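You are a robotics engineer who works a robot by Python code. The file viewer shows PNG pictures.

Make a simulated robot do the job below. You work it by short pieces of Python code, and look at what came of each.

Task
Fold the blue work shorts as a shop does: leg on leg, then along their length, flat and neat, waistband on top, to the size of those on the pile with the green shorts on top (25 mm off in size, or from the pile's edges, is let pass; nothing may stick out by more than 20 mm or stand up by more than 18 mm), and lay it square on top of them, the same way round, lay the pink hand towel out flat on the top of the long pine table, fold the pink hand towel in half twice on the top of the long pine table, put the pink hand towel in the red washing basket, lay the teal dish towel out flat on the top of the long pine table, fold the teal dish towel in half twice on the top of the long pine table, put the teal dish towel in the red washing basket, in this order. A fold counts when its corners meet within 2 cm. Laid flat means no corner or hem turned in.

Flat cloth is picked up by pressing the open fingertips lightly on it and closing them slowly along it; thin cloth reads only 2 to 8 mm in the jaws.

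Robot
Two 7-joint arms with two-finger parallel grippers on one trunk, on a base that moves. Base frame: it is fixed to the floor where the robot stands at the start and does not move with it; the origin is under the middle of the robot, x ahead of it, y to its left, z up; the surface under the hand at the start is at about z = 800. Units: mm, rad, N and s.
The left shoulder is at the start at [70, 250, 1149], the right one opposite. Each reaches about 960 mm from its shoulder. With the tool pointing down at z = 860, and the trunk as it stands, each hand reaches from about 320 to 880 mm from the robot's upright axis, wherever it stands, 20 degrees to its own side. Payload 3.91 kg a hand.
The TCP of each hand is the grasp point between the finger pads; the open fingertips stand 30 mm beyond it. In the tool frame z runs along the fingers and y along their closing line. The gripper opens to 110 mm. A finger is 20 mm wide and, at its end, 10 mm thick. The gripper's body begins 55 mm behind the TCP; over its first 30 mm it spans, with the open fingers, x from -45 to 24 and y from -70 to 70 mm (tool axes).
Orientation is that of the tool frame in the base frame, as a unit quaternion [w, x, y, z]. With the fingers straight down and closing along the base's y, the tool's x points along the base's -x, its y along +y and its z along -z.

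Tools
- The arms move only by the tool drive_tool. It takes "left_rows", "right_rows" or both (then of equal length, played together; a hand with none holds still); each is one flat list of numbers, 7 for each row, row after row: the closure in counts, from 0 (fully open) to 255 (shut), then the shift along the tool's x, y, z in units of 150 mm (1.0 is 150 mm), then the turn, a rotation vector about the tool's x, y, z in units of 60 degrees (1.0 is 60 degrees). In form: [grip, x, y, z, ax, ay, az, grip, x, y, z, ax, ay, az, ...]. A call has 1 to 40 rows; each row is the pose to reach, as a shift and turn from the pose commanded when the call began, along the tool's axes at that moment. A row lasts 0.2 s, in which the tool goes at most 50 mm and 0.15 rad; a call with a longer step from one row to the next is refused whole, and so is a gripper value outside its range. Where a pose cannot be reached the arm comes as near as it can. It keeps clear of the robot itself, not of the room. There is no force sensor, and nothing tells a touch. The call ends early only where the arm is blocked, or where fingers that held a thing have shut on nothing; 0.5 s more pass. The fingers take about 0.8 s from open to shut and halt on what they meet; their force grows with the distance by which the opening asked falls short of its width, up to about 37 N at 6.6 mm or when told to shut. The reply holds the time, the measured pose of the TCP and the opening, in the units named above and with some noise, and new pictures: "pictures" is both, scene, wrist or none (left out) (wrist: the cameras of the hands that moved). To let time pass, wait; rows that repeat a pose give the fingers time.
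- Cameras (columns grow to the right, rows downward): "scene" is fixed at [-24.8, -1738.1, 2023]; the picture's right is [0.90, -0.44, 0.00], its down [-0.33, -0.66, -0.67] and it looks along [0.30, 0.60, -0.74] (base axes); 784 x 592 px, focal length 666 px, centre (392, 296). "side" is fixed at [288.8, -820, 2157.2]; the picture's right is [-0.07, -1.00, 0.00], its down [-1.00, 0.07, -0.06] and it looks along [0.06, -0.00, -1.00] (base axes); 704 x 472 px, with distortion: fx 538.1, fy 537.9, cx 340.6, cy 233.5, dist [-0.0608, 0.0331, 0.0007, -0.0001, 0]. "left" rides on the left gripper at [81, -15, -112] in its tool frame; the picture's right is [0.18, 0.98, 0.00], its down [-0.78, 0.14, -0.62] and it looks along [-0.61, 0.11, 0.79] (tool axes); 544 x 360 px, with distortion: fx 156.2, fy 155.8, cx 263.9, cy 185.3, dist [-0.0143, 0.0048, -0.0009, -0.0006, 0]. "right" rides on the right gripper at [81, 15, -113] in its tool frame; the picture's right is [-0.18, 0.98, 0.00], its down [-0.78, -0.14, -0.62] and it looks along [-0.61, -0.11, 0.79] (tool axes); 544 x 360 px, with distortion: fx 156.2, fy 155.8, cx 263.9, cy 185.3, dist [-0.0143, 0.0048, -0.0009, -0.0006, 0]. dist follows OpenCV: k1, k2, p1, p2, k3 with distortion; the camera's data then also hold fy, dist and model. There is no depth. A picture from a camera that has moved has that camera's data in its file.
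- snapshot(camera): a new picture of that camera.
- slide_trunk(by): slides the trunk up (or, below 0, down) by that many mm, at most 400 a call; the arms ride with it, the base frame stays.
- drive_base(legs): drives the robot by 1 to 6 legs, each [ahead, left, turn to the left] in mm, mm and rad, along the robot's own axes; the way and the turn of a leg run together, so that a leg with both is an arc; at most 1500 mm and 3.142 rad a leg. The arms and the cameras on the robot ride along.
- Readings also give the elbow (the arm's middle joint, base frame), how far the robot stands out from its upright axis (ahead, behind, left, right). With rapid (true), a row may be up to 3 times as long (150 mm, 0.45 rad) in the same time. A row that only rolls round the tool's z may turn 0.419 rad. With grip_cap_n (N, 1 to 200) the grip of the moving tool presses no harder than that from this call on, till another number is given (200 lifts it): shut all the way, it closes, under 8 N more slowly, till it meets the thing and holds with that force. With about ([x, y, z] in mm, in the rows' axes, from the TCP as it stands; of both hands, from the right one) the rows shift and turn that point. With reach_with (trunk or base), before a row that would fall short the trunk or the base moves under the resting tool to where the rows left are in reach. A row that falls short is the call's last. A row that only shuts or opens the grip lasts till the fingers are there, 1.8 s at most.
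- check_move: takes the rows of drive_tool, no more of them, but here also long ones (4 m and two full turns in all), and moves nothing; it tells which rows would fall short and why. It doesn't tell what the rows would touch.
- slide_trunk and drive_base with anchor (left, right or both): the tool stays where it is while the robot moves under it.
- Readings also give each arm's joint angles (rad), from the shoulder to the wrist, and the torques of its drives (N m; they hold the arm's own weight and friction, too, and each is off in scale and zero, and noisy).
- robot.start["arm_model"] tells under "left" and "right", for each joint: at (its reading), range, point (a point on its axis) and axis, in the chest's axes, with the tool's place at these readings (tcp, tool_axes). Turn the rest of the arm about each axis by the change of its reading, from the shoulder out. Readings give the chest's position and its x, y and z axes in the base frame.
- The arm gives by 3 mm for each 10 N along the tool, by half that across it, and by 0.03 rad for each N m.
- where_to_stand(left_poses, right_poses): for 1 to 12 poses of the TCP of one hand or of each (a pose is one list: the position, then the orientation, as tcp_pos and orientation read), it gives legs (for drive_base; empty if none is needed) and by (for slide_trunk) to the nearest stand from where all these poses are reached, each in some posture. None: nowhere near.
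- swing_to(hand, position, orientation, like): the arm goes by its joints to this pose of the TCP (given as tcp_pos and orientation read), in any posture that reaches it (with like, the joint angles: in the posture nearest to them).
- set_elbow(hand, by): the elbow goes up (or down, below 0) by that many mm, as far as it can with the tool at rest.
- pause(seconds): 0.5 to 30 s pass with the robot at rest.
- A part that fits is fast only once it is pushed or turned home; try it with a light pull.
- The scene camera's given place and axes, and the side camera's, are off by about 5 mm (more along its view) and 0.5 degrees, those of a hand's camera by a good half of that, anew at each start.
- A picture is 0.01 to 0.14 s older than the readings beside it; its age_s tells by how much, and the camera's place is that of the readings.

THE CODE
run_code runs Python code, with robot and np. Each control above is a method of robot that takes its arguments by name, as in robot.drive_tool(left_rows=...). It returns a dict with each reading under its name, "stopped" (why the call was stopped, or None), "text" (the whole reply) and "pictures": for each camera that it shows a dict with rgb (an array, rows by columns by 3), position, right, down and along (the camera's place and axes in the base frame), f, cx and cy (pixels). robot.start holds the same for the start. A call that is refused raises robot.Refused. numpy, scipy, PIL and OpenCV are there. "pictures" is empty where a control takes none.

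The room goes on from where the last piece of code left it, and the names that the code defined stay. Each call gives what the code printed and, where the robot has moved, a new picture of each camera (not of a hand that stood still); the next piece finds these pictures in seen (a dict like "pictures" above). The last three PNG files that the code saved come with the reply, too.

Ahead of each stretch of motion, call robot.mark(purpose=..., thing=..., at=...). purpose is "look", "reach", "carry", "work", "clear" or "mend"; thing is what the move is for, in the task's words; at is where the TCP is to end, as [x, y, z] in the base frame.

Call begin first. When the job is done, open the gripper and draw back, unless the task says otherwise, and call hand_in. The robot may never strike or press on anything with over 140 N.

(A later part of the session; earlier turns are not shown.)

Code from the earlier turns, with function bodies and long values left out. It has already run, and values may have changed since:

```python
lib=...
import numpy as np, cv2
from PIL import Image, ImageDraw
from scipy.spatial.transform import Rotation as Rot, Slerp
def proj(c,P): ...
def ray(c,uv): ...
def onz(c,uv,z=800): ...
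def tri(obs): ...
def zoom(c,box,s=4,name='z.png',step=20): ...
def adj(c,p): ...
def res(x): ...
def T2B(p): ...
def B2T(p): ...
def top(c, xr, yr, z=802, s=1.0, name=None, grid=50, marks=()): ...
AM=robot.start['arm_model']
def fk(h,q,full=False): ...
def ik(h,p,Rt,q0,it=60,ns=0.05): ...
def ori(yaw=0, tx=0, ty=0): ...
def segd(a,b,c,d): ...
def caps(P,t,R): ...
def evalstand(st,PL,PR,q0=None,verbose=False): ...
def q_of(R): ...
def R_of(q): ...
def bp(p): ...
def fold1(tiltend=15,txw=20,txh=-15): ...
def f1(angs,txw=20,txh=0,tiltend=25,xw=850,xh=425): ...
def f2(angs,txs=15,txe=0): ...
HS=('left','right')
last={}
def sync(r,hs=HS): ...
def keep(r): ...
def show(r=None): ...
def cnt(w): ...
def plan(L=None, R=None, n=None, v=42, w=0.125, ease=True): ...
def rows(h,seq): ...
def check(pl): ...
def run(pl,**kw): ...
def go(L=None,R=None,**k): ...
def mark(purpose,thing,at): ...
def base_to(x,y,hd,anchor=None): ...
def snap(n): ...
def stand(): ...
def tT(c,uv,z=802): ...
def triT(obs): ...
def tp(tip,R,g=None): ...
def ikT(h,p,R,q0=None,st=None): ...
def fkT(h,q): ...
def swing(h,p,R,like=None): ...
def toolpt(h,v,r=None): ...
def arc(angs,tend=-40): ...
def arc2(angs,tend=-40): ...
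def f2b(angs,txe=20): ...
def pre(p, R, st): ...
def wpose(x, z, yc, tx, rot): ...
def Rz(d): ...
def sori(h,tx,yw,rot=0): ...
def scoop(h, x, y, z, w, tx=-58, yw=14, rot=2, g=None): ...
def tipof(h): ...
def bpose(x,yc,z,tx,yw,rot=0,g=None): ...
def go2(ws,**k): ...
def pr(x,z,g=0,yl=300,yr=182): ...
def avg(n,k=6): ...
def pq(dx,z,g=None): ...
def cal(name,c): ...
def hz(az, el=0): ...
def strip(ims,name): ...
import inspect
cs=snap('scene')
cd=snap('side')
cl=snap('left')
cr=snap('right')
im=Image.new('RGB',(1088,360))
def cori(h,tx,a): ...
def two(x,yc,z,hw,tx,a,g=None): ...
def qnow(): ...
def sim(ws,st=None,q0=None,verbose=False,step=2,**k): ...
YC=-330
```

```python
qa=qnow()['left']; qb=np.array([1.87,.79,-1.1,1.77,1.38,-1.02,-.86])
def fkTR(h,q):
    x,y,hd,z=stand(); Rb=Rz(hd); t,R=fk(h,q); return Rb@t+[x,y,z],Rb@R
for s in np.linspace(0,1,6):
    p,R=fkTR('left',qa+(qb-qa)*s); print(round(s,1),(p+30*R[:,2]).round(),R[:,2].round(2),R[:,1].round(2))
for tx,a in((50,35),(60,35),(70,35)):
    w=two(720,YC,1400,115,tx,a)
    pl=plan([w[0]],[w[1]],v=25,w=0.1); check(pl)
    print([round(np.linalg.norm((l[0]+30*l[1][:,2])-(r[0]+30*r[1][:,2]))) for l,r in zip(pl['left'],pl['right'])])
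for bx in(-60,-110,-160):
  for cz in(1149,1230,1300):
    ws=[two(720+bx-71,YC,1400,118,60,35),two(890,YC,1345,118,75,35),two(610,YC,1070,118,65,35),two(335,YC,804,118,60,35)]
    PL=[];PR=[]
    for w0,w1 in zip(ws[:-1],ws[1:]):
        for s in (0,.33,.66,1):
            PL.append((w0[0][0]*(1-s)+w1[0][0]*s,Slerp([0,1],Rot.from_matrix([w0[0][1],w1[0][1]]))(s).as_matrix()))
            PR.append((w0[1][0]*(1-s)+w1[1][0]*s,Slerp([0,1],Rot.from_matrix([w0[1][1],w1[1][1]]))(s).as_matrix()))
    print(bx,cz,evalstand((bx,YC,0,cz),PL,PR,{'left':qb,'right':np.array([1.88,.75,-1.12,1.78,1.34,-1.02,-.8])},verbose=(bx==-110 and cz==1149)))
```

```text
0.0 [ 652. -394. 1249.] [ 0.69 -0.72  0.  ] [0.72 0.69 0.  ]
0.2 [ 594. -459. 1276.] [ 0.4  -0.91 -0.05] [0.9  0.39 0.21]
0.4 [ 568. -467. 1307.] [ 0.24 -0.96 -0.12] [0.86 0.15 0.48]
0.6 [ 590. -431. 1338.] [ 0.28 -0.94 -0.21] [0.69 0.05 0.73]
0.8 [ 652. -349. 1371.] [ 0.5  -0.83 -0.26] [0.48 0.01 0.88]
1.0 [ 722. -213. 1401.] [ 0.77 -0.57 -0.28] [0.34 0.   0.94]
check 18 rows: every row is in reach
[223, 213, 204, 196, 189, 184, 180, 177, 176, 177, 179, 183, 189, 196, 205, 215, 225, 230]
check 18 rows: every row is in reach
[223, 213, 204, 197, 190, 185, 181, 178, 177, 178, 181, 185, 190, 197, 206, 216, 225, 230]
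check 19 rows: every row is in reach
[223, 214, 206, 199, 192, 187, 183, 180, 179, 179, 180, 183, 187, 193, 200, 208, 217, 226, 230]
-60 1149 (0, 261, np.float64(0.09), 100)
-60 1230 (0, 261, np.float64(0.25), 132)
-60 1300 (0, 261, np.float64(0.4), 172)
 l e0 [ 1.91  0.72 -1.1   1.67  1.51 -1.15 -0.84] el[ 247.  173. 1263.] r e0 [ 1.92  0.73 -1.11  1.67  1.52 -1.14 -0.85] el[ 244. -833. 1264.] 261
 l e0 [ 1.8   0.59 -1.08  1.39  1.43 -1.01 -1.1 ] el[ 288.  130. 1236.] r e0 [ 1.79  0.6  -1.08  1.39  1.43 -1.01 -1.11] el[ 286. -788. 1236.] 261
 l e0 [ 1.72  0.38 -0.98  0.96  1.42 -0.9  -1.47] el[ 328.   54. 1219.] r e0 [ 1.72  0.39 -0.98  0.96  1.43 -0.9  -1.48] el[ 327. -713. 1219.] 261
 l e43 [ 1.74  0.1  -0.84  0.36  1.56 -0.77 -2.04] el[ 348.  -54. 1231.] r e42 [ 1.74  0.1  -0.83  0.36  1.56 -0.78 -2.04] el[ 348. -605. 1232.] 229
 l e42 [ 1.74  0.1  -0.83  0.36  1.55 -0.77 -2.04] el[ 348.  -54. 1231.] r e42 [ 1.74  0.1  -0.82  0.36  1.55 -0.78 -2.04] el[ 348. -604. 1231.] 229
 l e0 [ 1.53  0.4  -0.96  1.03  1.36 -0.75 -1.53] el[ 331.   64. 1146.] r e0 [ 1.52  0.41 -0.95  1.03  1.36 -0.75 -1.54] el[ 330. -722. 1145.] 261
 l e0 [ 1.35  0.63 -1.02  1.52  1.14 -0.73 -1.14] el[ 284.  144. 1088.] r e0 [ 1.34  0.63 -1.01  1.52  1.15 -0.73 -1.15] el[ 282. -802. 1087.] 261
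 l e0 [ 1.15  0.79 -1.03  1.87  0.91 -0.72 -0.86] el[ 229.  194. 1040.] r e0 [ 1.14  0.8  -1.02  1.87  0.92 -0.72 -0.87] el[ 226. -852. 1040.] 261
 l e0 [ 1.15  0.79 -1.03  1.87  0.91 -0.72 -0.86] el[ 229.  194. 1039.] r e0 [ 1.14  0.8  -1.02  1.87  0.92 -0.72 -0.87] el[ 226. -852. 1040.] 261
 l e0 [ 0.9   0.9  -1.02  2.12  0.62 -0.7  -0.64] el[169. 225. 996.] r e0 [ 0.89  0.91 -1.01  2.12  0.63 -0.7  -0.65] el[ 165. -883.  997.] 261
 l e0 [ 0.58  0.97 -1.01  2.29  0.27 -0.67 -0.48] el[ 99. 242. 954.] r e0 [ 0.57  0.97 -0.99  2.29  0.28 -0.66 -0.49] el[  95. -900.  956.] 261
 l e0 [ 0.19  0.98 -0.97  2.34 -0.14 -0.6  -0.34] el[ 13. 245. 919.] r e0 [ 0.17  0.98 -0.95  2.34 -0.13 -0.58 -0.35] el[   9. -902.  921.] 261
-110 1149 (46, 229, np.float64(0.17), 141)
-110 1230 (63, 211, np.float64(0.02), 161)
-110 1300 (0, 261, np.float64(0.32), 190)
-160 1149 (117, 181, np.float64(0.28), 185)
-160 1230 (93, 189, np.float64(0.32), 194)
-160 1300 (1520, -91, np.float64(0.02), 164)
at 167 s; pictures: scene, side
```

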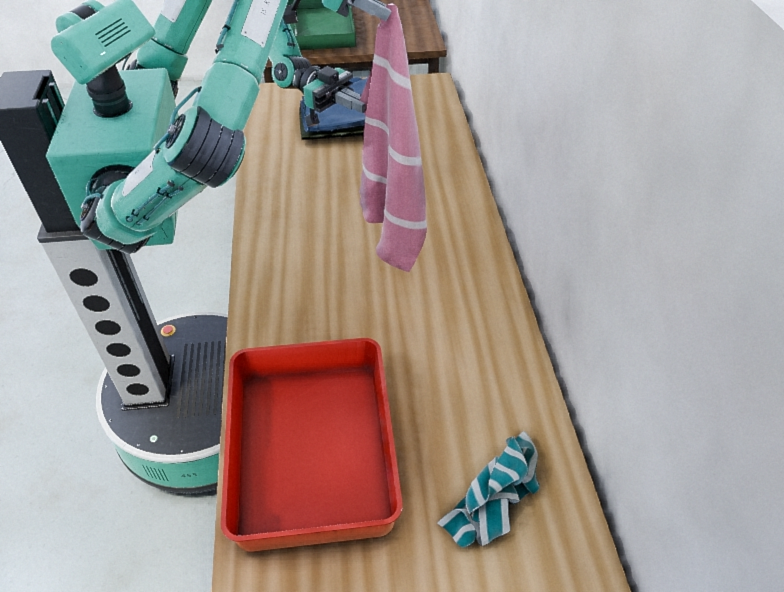

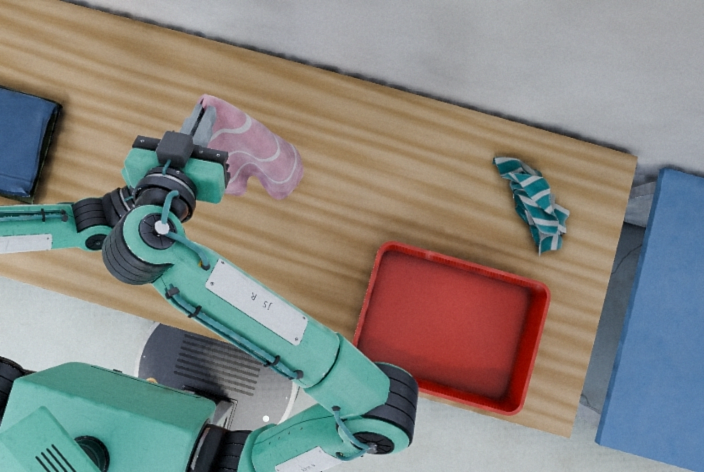

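```python
w=two(720,YC,1400,116,50,35)
mark('work','pink hand towel',w[0][0])
go2([w],v=22,w=0.09)
show()
cs=snap('scene'); cd=snap('side'); cl=snap('left'); cr=snap('right')
Image.fromarray(cs['rgb']).crop((150,0,550,330)).resize((1200,990),Image.LANCZOS).save('a.png')
Image.fromarray(cd['rgb']).crop((0,30,400,330)).resize((1200,900),Image.LANCZOS).save('b.png')
def both(cl,cr,name,s=1.5):
    im=Image.new('RGB',(1088,360)); im.paste(Image.fromarray(cl['rgb']),(0,0)); im.paste(Image.fromarray(cr['rgb']),(544,0)); im.resize((int(1088*s),int(360*s)),Image.LANCZOS).save(name)
both(cl,cr,'c.png')
```

```text
left [ 700.9 -198.1 1416.3] dev [-0.3 -1.3  0.5] rot [-0.   0.1  0.1] w 3.1 q [ 2.58  0.71 -2.02  1.58  2.24 -0.82 -1.05] tq [16.  -7.2  6.7 -6.8 -0.6  1.2 -0.2] el [ 317.  152. 1411.]
right [ 700.4 -465.4 1415.6] dev [-0.8 -2.2 -0.2] rot [0.1 0.1 0.1] w 4.2 q [ 2.14  0.71 -1.38  1.58  1.78 -1.11 -0.82] tq [19.8 -3.6  8.5 -2.  -0.7  0.9  0. ] el [ 404. -840. 1325.]
t 171.4 stopped None base [  71. -344.] 0.0 chest z 1149.5
at 172 s; pictures: scene, right, left, side, a.png, b.png, c.png
```

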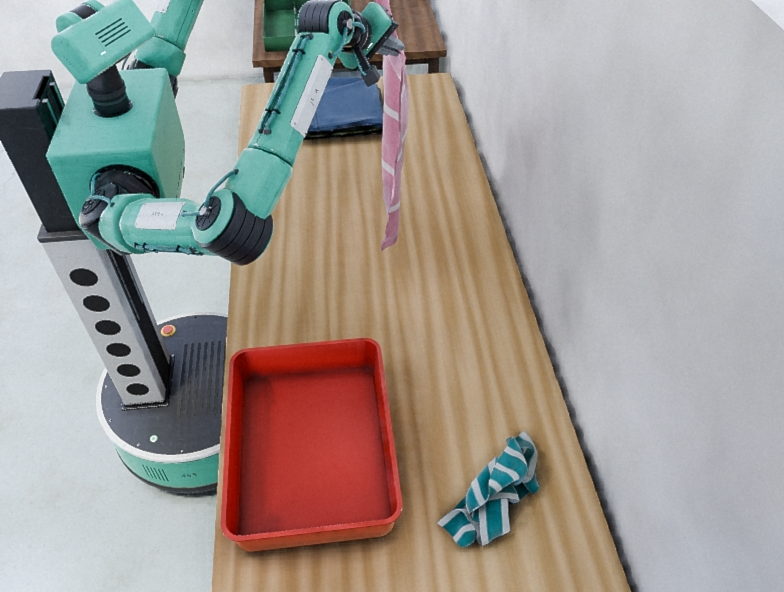

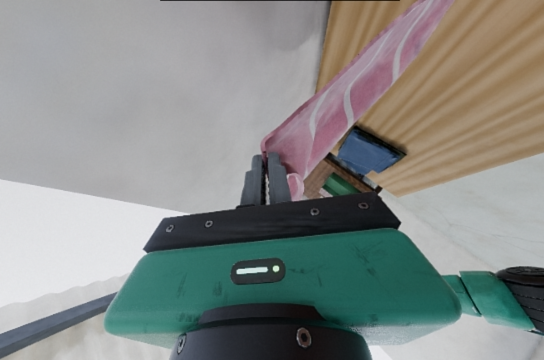

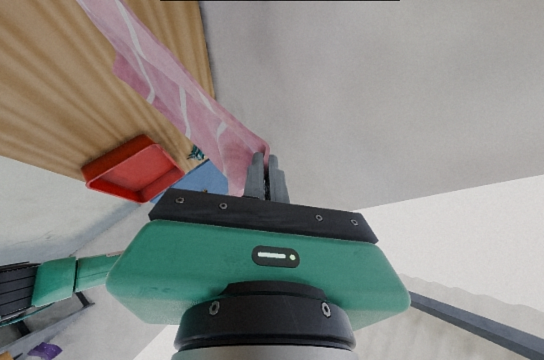

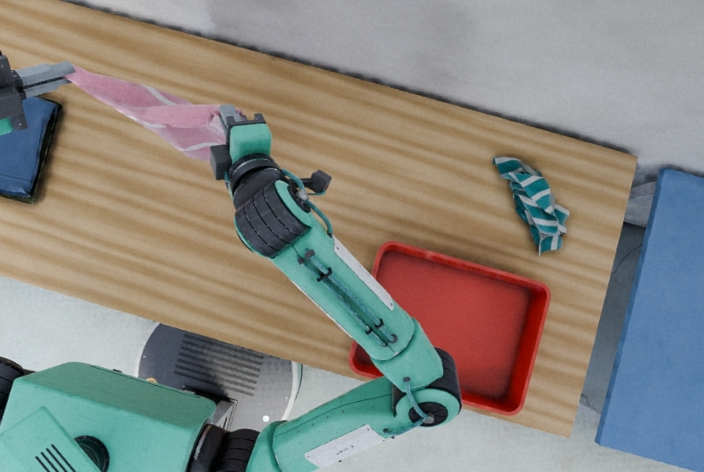

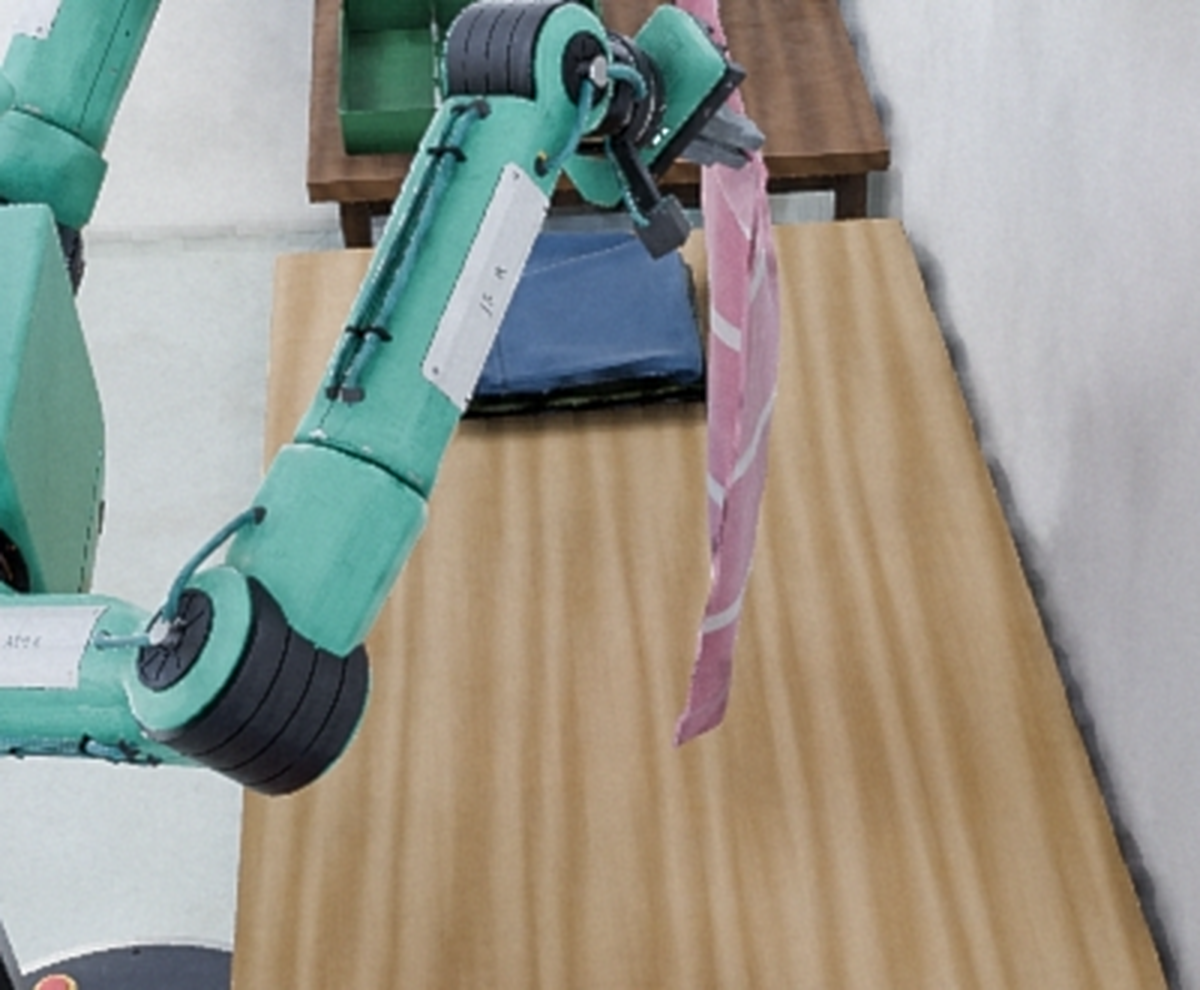

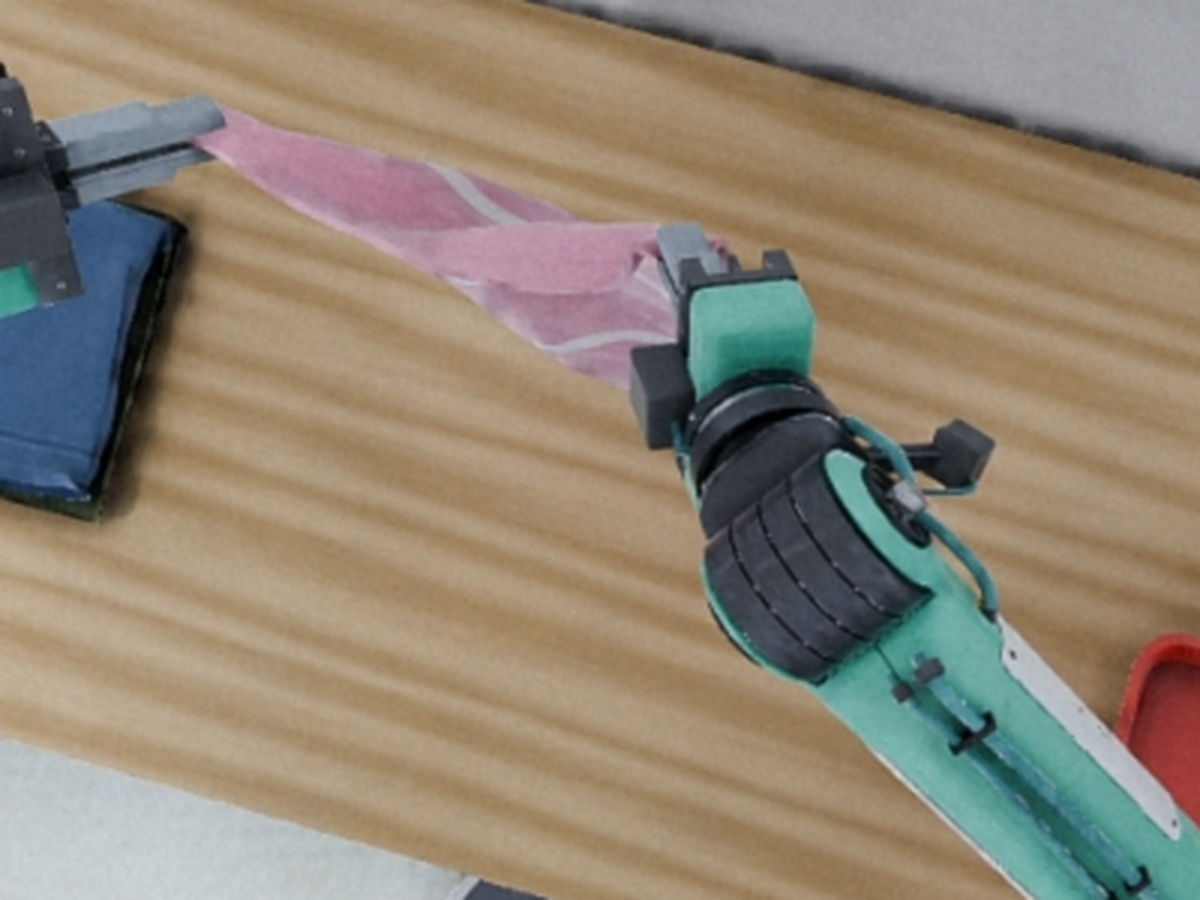

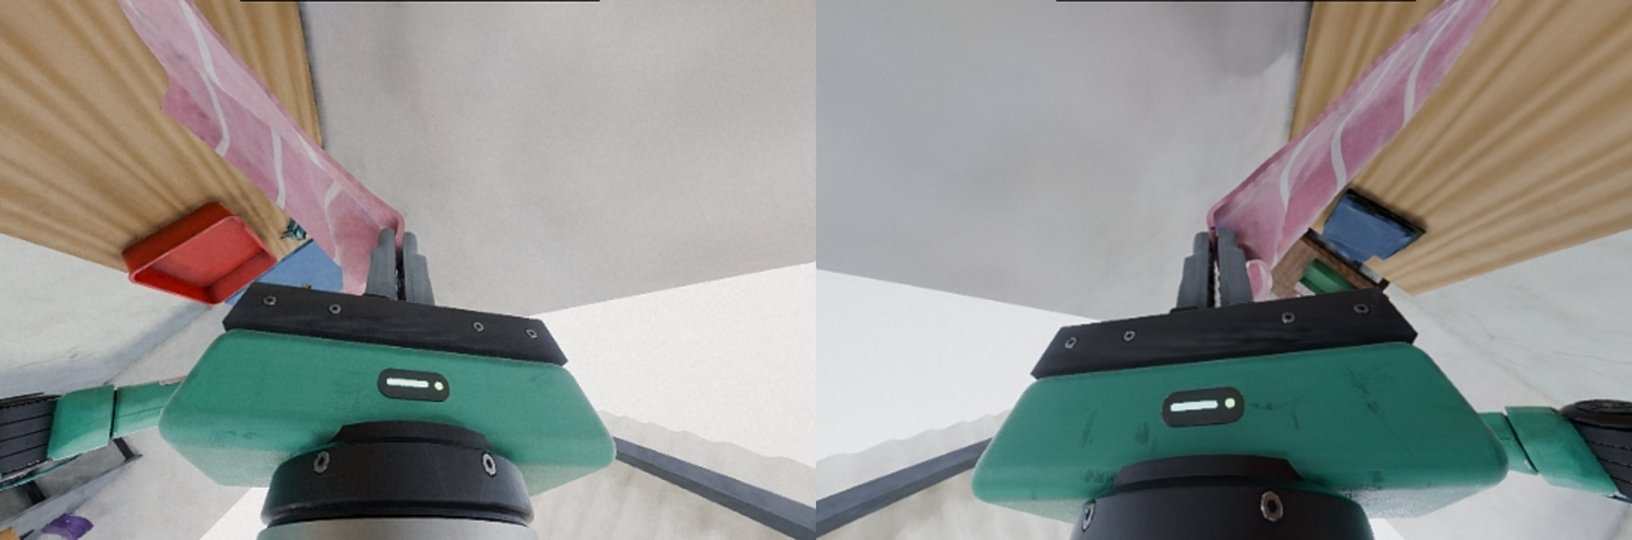

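```python
cs=snap('scene'); cd=snap('side'); cl=snap('left'); cr=snap('right')
zoom(cl,(60,0,300,210),5,'a.png',20); zoom(cr,(240,0,480,210),5,'b.png',20); zoom(cs,(340,0,460,270),4,'c.png',20)
```

```text
at 175 s; pictures: a.png, b.png, c.png
```

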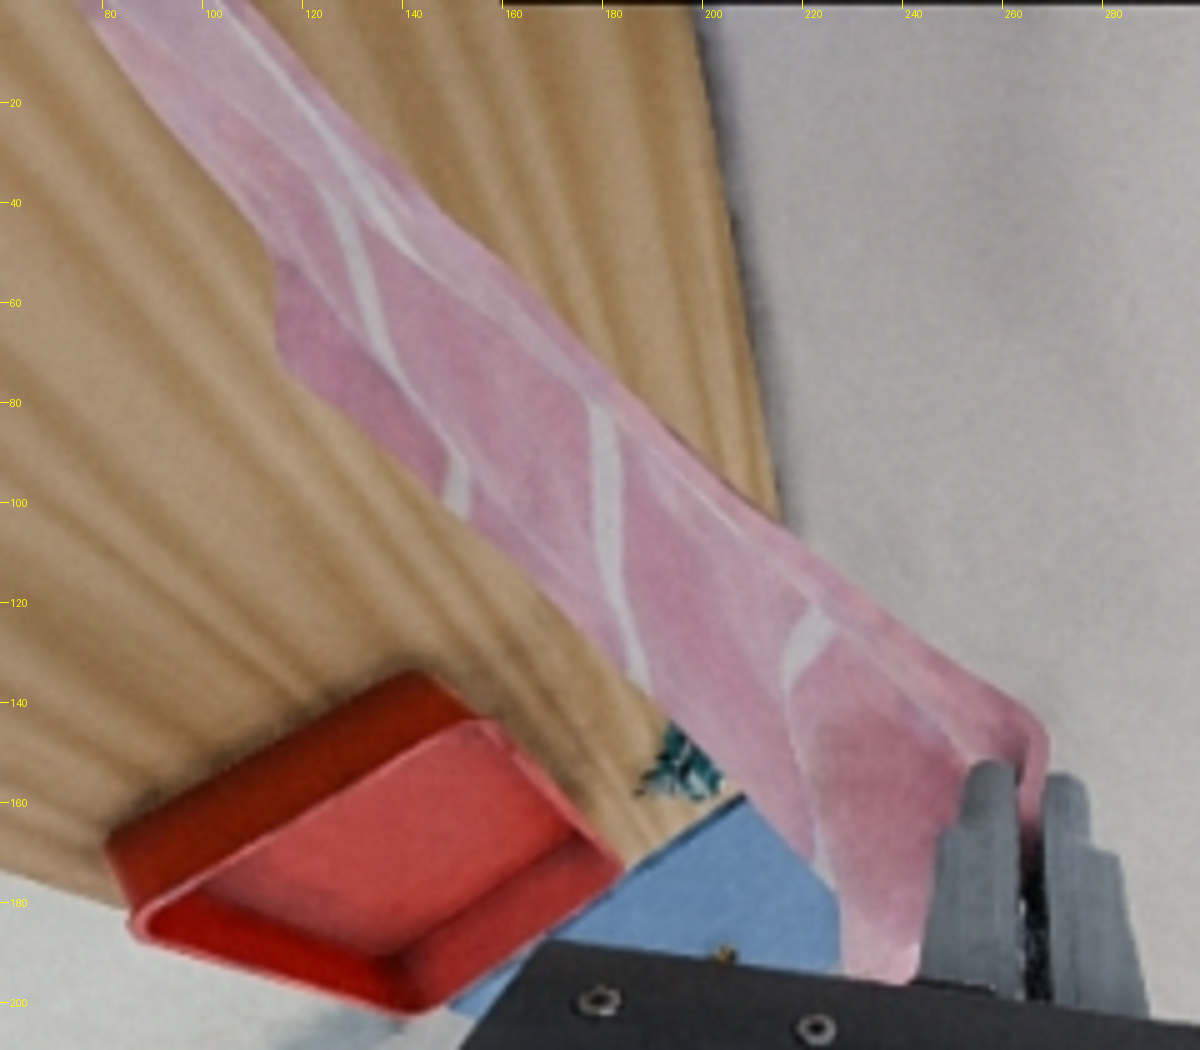

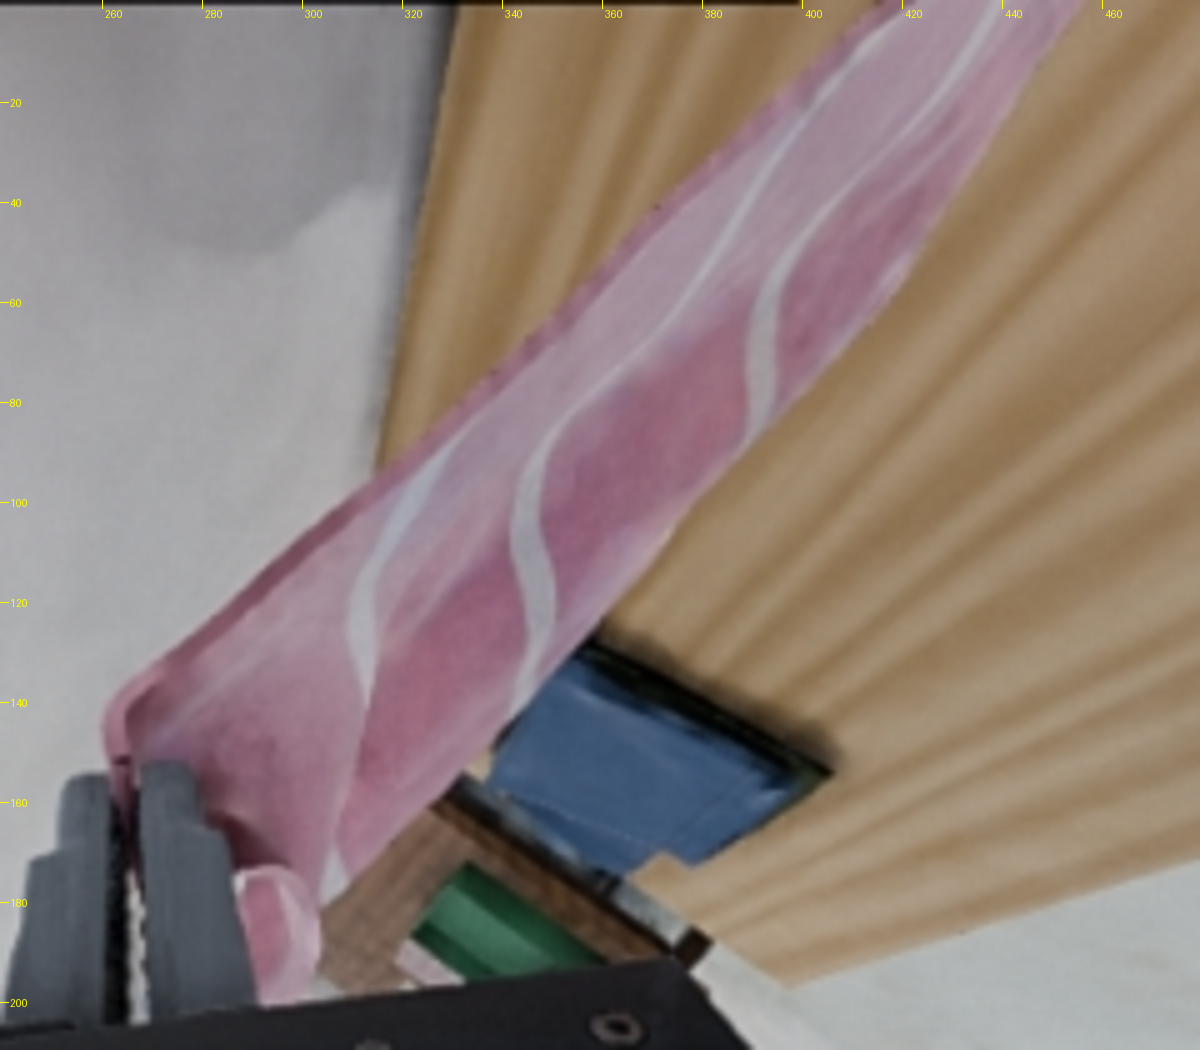

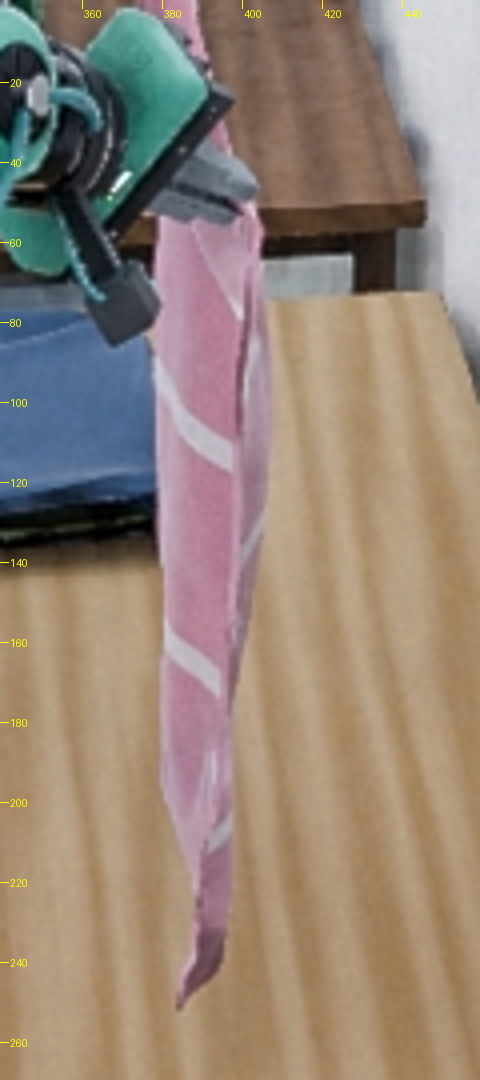

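```python
for a,b in(((397,114),(224,175)),((394,170),(188,138)),((394,208),(151,102)),((384,251),(115,72))):
    print(triT([(cs,a),(cl,b)]))
def onplane(c,uv,ax,val):
    o=B2T(c['position']); d=B2T(ray(c,uv)) if np.ndim(ray(c,uv))==1 else None
    return o+d*(val-o[ax])/d[ax]
try:
    print(ray(cs,(384,251)))
except Exception as e: print(e)
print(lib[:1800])
```

```text
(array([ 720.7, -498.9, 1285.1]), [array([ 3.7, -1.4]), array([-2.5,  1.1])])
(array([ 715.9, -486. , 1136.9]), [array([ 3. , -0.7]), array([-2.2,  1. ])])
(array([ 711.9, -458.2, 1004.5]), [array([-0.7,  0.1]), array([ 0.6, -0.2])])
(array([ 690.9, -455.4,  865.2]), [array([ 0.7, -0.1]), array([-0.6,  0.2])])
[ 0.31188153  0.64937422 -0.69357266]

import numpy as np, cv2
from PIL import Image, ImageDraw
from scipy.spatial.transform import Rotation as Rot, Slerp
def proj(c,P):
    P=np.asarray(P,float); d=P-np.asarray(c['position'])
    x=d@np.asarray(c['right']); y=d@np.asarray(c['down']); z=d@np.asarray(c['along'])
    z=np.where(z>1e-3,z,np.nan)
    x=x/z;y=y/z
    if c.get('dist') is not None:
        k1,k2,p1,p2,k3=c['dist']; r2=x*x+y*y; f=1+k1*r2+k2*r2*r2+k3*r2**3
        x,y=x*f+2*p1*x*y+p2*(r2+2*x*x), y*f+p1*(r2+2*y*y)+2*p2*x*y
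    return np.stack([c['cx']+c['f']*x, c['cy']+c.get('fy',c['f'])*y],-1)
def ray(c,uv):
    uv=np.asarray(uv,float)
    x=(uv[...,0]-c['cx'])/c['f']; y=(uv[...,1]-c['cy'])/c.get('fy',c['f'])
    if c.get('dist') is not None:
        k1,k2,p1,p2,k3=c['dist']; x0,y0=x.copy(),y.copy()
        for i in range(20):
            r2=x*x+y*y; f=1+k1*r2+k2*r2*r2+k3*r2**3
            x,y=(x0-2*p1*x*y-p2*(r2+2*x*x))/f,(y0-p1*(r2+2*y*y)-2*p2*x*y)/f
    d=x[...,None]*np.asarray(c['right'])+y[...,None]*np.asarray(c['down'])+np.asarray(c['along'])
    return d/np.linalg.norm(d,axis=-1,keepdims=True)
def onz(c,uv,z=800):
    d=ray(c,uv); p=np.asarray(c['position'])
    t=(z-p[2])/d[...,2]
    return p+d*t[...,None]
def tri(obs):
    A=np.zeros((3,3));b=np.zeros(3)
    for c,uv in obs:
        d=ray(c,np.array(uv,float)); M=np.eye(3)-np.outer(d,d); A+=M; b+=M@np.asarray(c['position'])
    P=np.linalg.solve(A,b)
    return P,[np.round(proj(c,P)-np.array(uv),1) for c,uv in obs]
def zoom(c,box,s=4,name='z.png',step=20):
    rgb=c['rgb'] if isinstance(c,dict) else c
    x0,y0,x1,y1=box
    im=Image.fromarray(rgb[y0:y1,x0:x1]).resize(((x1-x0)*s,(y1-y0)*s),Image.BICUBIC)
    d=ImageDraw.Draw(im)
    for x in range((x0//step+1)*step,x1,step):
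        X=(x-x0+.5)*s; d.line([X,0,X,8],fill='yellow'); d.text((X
at 175 s; pictures: none, as the robot has not moved
```

```python
w=two(790,YC,1385,130,62,35)
mark('work','pink hand towel',w[0][0])
go2([w],v=14,w=0.05)
base_to(-70,YC,0,anchor='both')
show()
cs=snap('scene'); cd=snap('side'); cl=snap('left'); cr=snap('right')
zoom(cd,(40,20,300,170),5,'a.png',20); zoom(cs,(340,0,500,290),4,'b.png',20); both(cl,cr,'c.png')
```

```text
left [ 770.4 -184.9 1396.7] dev [0. 0. 0.] rot [0. 0. 0.] w 3.1 q [ 2.17  0.45 -1.85  0.95  2.26 -0.72 -1.53] tq [27.  -1.8  6.2 -3.5 -0.4  1.4 -0. ] el [ 309.   74. 1353.]
right [ 769.1 -479.4 1396.1] dev [0. 0. 0.] rot [0. 0. 0.] w 4.2 q [ 1.95  0.46 -1.35  0.95  1.78 -0.91 -1.41] tq [27.8 -0.5  7.7  0.6 -0.2  0.9  0. ] el [ 340. -740. 1289.]
t 181.0 stopped None base [ -71. -329.] -0.4 chest z 1148.0
at 181 s; pictures: scene, right, left, side, a.png, b.png, c.png
```

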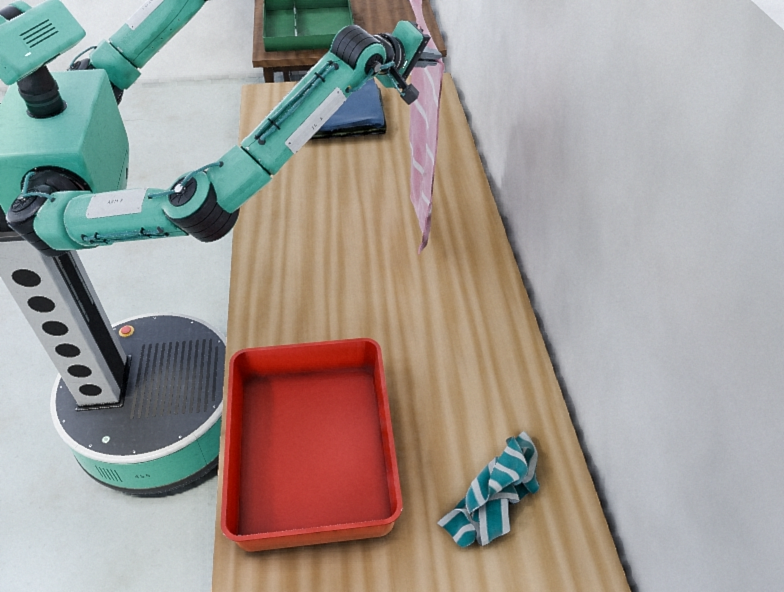

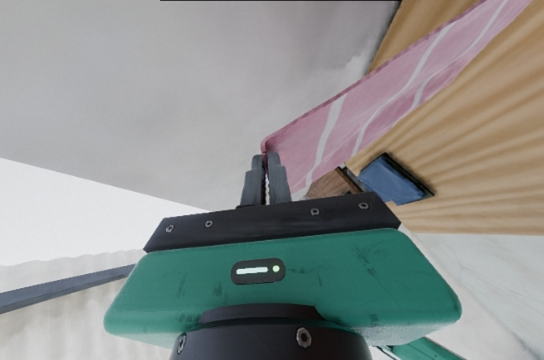

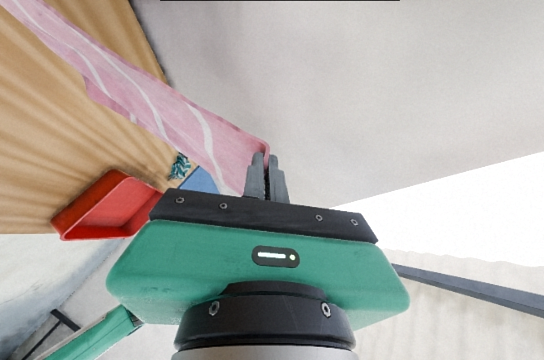

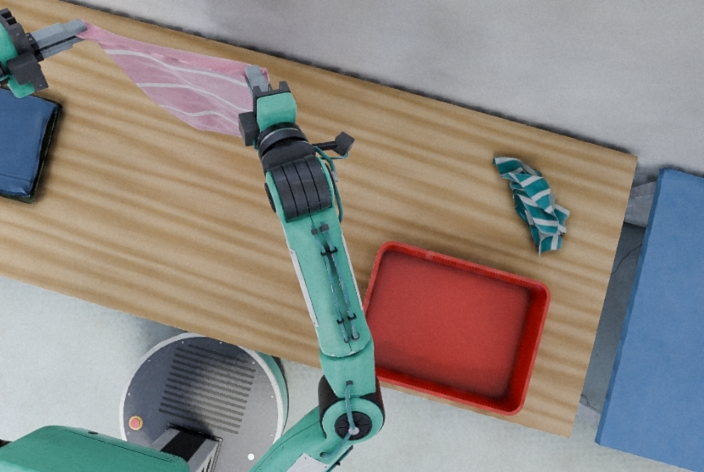

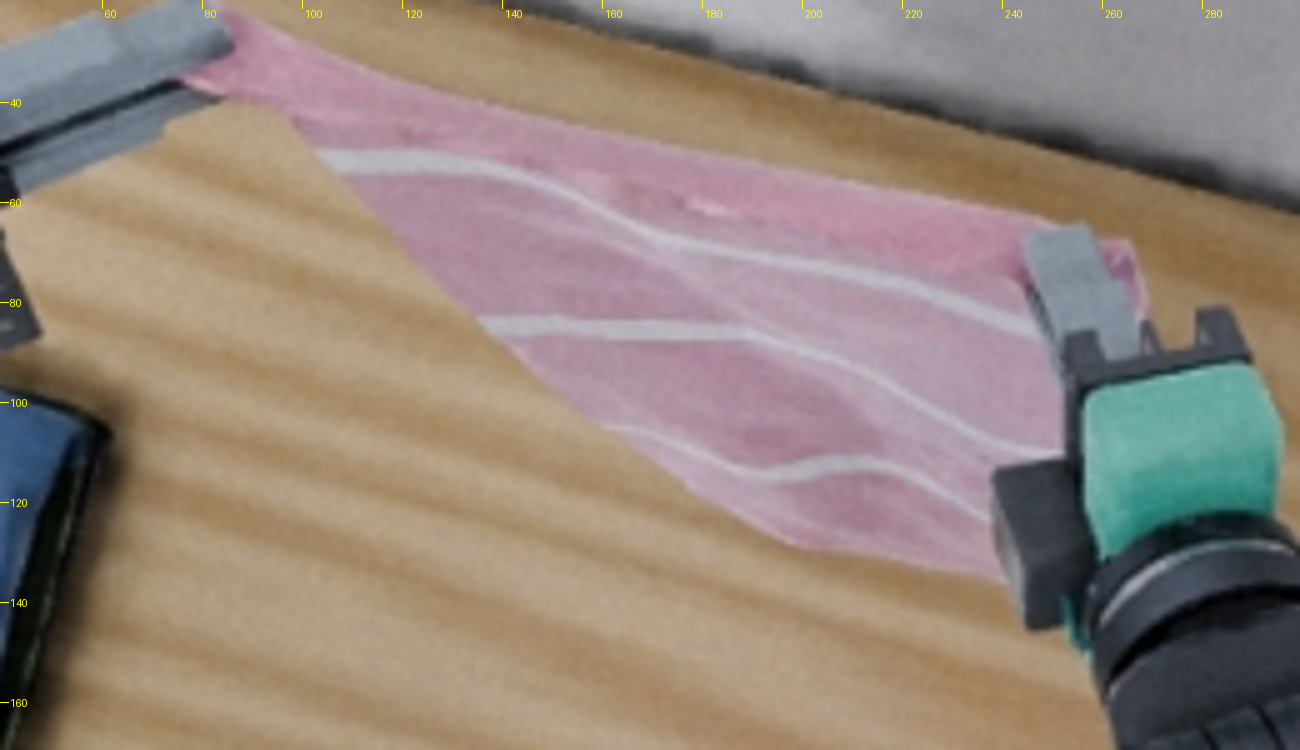

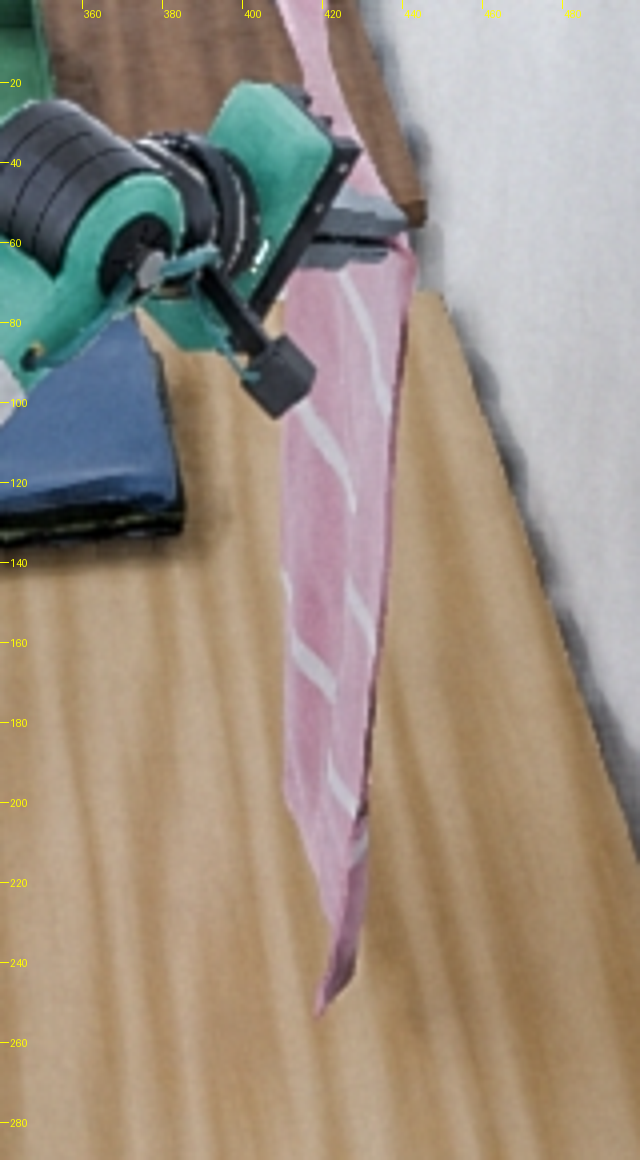

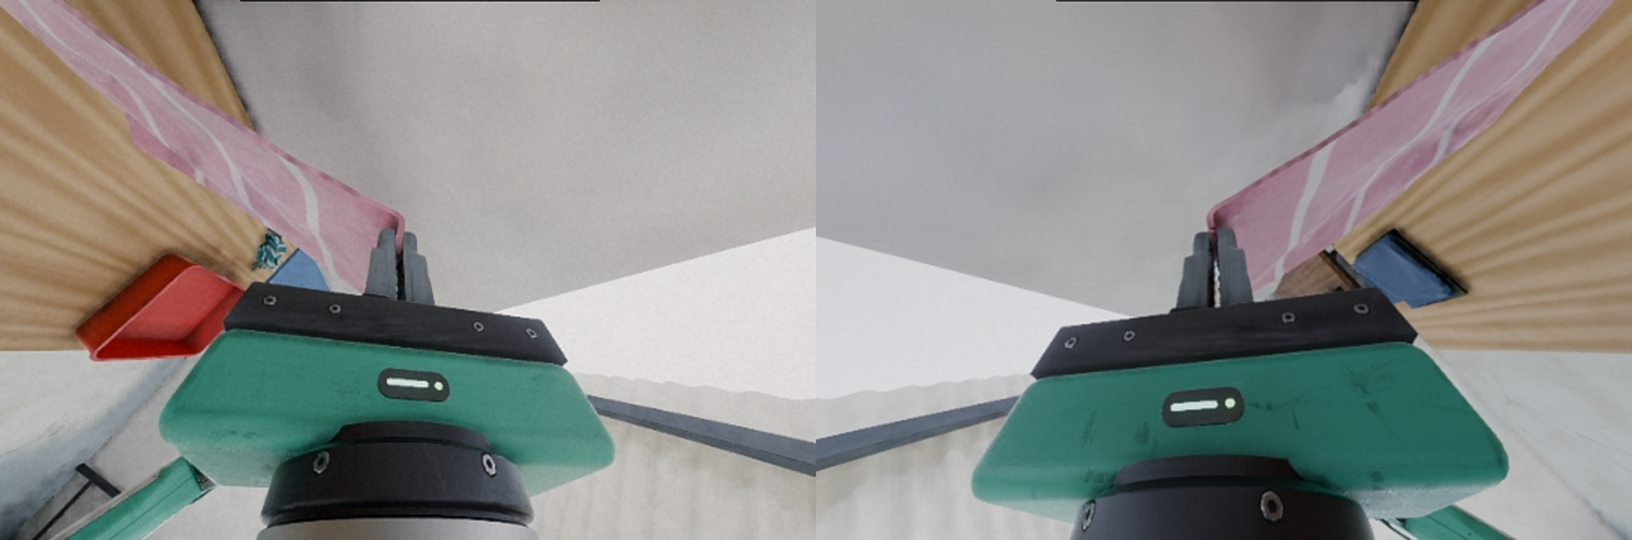

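```python
HWp=131
def laypath(x0,xe,hw,yc,Lh=535,txf=82,af=25,zend=806):
    z0=799+Lh
    return [two(x0,yc,z0+22,hw,txf,af),two(x0-35,yc,z0-12,hw,txf-2,af+1),
            two(x0-200,yc,z0-150,hw,72,32),two(xe+120,yc,799+165,hw,62,35),two(xe+12,yc,799+35,hw,60,35),two(xe,yc,zend,hw,60,35)]
for x0,txf,af in((915,85,20),(905,85,25),(895,82,28)):
    ws=laypath(x0,350,HWp,YC,txf=txf,af=af)
    pl=plan([w[0] for w in ws],[w[1] for w in ws],v=24,w=.08); check(pl)
    print(sim(ws,v=24,w=.08))
```

```text
check 41 rows: every row is in reach
(0, 241, np.float64(0.06), 127)
check 40 rows: every row is in reach
(0, 257, np.float64(0.06), 127)
check 39 rows: every row is in reach
(0, 267, np.float64(0.06), 127)
at 182 s; pictures: scene, side
```

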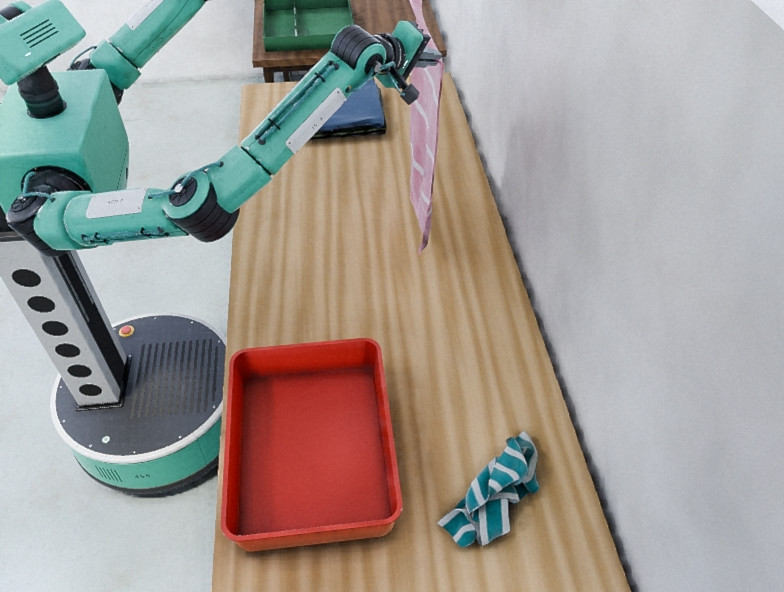

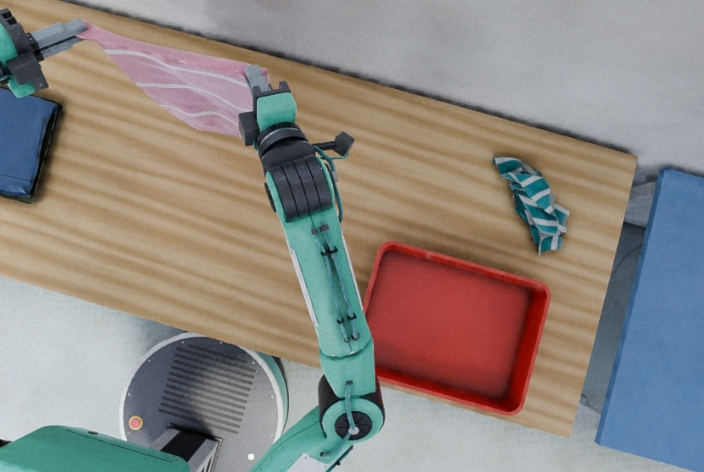

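```python
def gpts(w):
    # gripper corner points in tool frame (from TCP): fingers, body, camera
    F=[(x,s*(w/2+t),30) for x in(-10,10) for s in(-1,1) for t in(0,10)]
    Bd=[(x,y,z) for x in(-45,24) for y in(-72,72) for z in(-55,-85)]
    Cm=[(81+dx,dy,-112+dz) for dx in(-20,20) for dy in(-36,36) for dz in(-22,22)]
    return np.array(F,float),np.array(Bd,float),np.array(Cm,float)
def lows(wp,w=None):
    p,R=wp[0],wp[1]; w=wp[2] if w is None else w
    return [round(float((p+G@R.T)[:,2].min()),1) for G in gpts(w)]
for tx,a in((40,30),(42,30),(45,25),(40,35)):
    print(tx,a,lows(two(350,YC,813,HWp,tx,a)[0],4))
z0=1334
ws=[two(915,YC,z0+18,HWp,85,20),two(868,YC,z0-14,HWp,82,22),two(800,YC,z0-62,HWp,76,26),two(720,YC,z0-135,HWp,68,30)]
mark('work','pink hand towel',two(350,YC,813,HWp,42,30)[0][0])
go2(ws,n=[9,3.5,4,5])
show()
cs=snap('scene'); cd=snap('side'); cl=snap('left'); cr=snap('right')
zoom(cd,(40,20,340,220),4,'a.png',20); zoom(cs,(320,60,520,320),4,'b.png',20); both(cl,cr,'c.png')
```

```text
40 30 [801.5, 813.9, 830.8]
42 30 [801.3, 810.6, 828.6]
45 25 [801.5, 809.4, 834.3]
40 35 [800.9, 809.5, 820.8]
left [ 695.1 -184.7 1207.6] dev [-0.8 -0.7 -1.1] rot [-0.2 -0.2 -0. ] w 3.1 q [ 2.44  0.48 -2.57  1.66  2.8   0.11 -1.81] tq [21.5 -4.4  5.6 -6.9 -0.5  1.1 -0. ] el [ 247.   95. 1410.]
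right [ 695.3 -476.2 1209. ] dev [-0.6 -0.2  0.3] rot [-0.2 -0.  -0.1] w 4.2 q [ 1.82  0.77 -1.6   1.65  1.13 -0.57 -0.71] tq [23.5 -1.5 10.5 -1.2 -0.6  0.6  0.1] el [ 293. -845. 1222.]
t 186.8 stopped None base [ -71. -329.] -0.4 chest z 1147.4
at 187 s; pictures: scene, right, left, side, a.png, b.png, c.png
```

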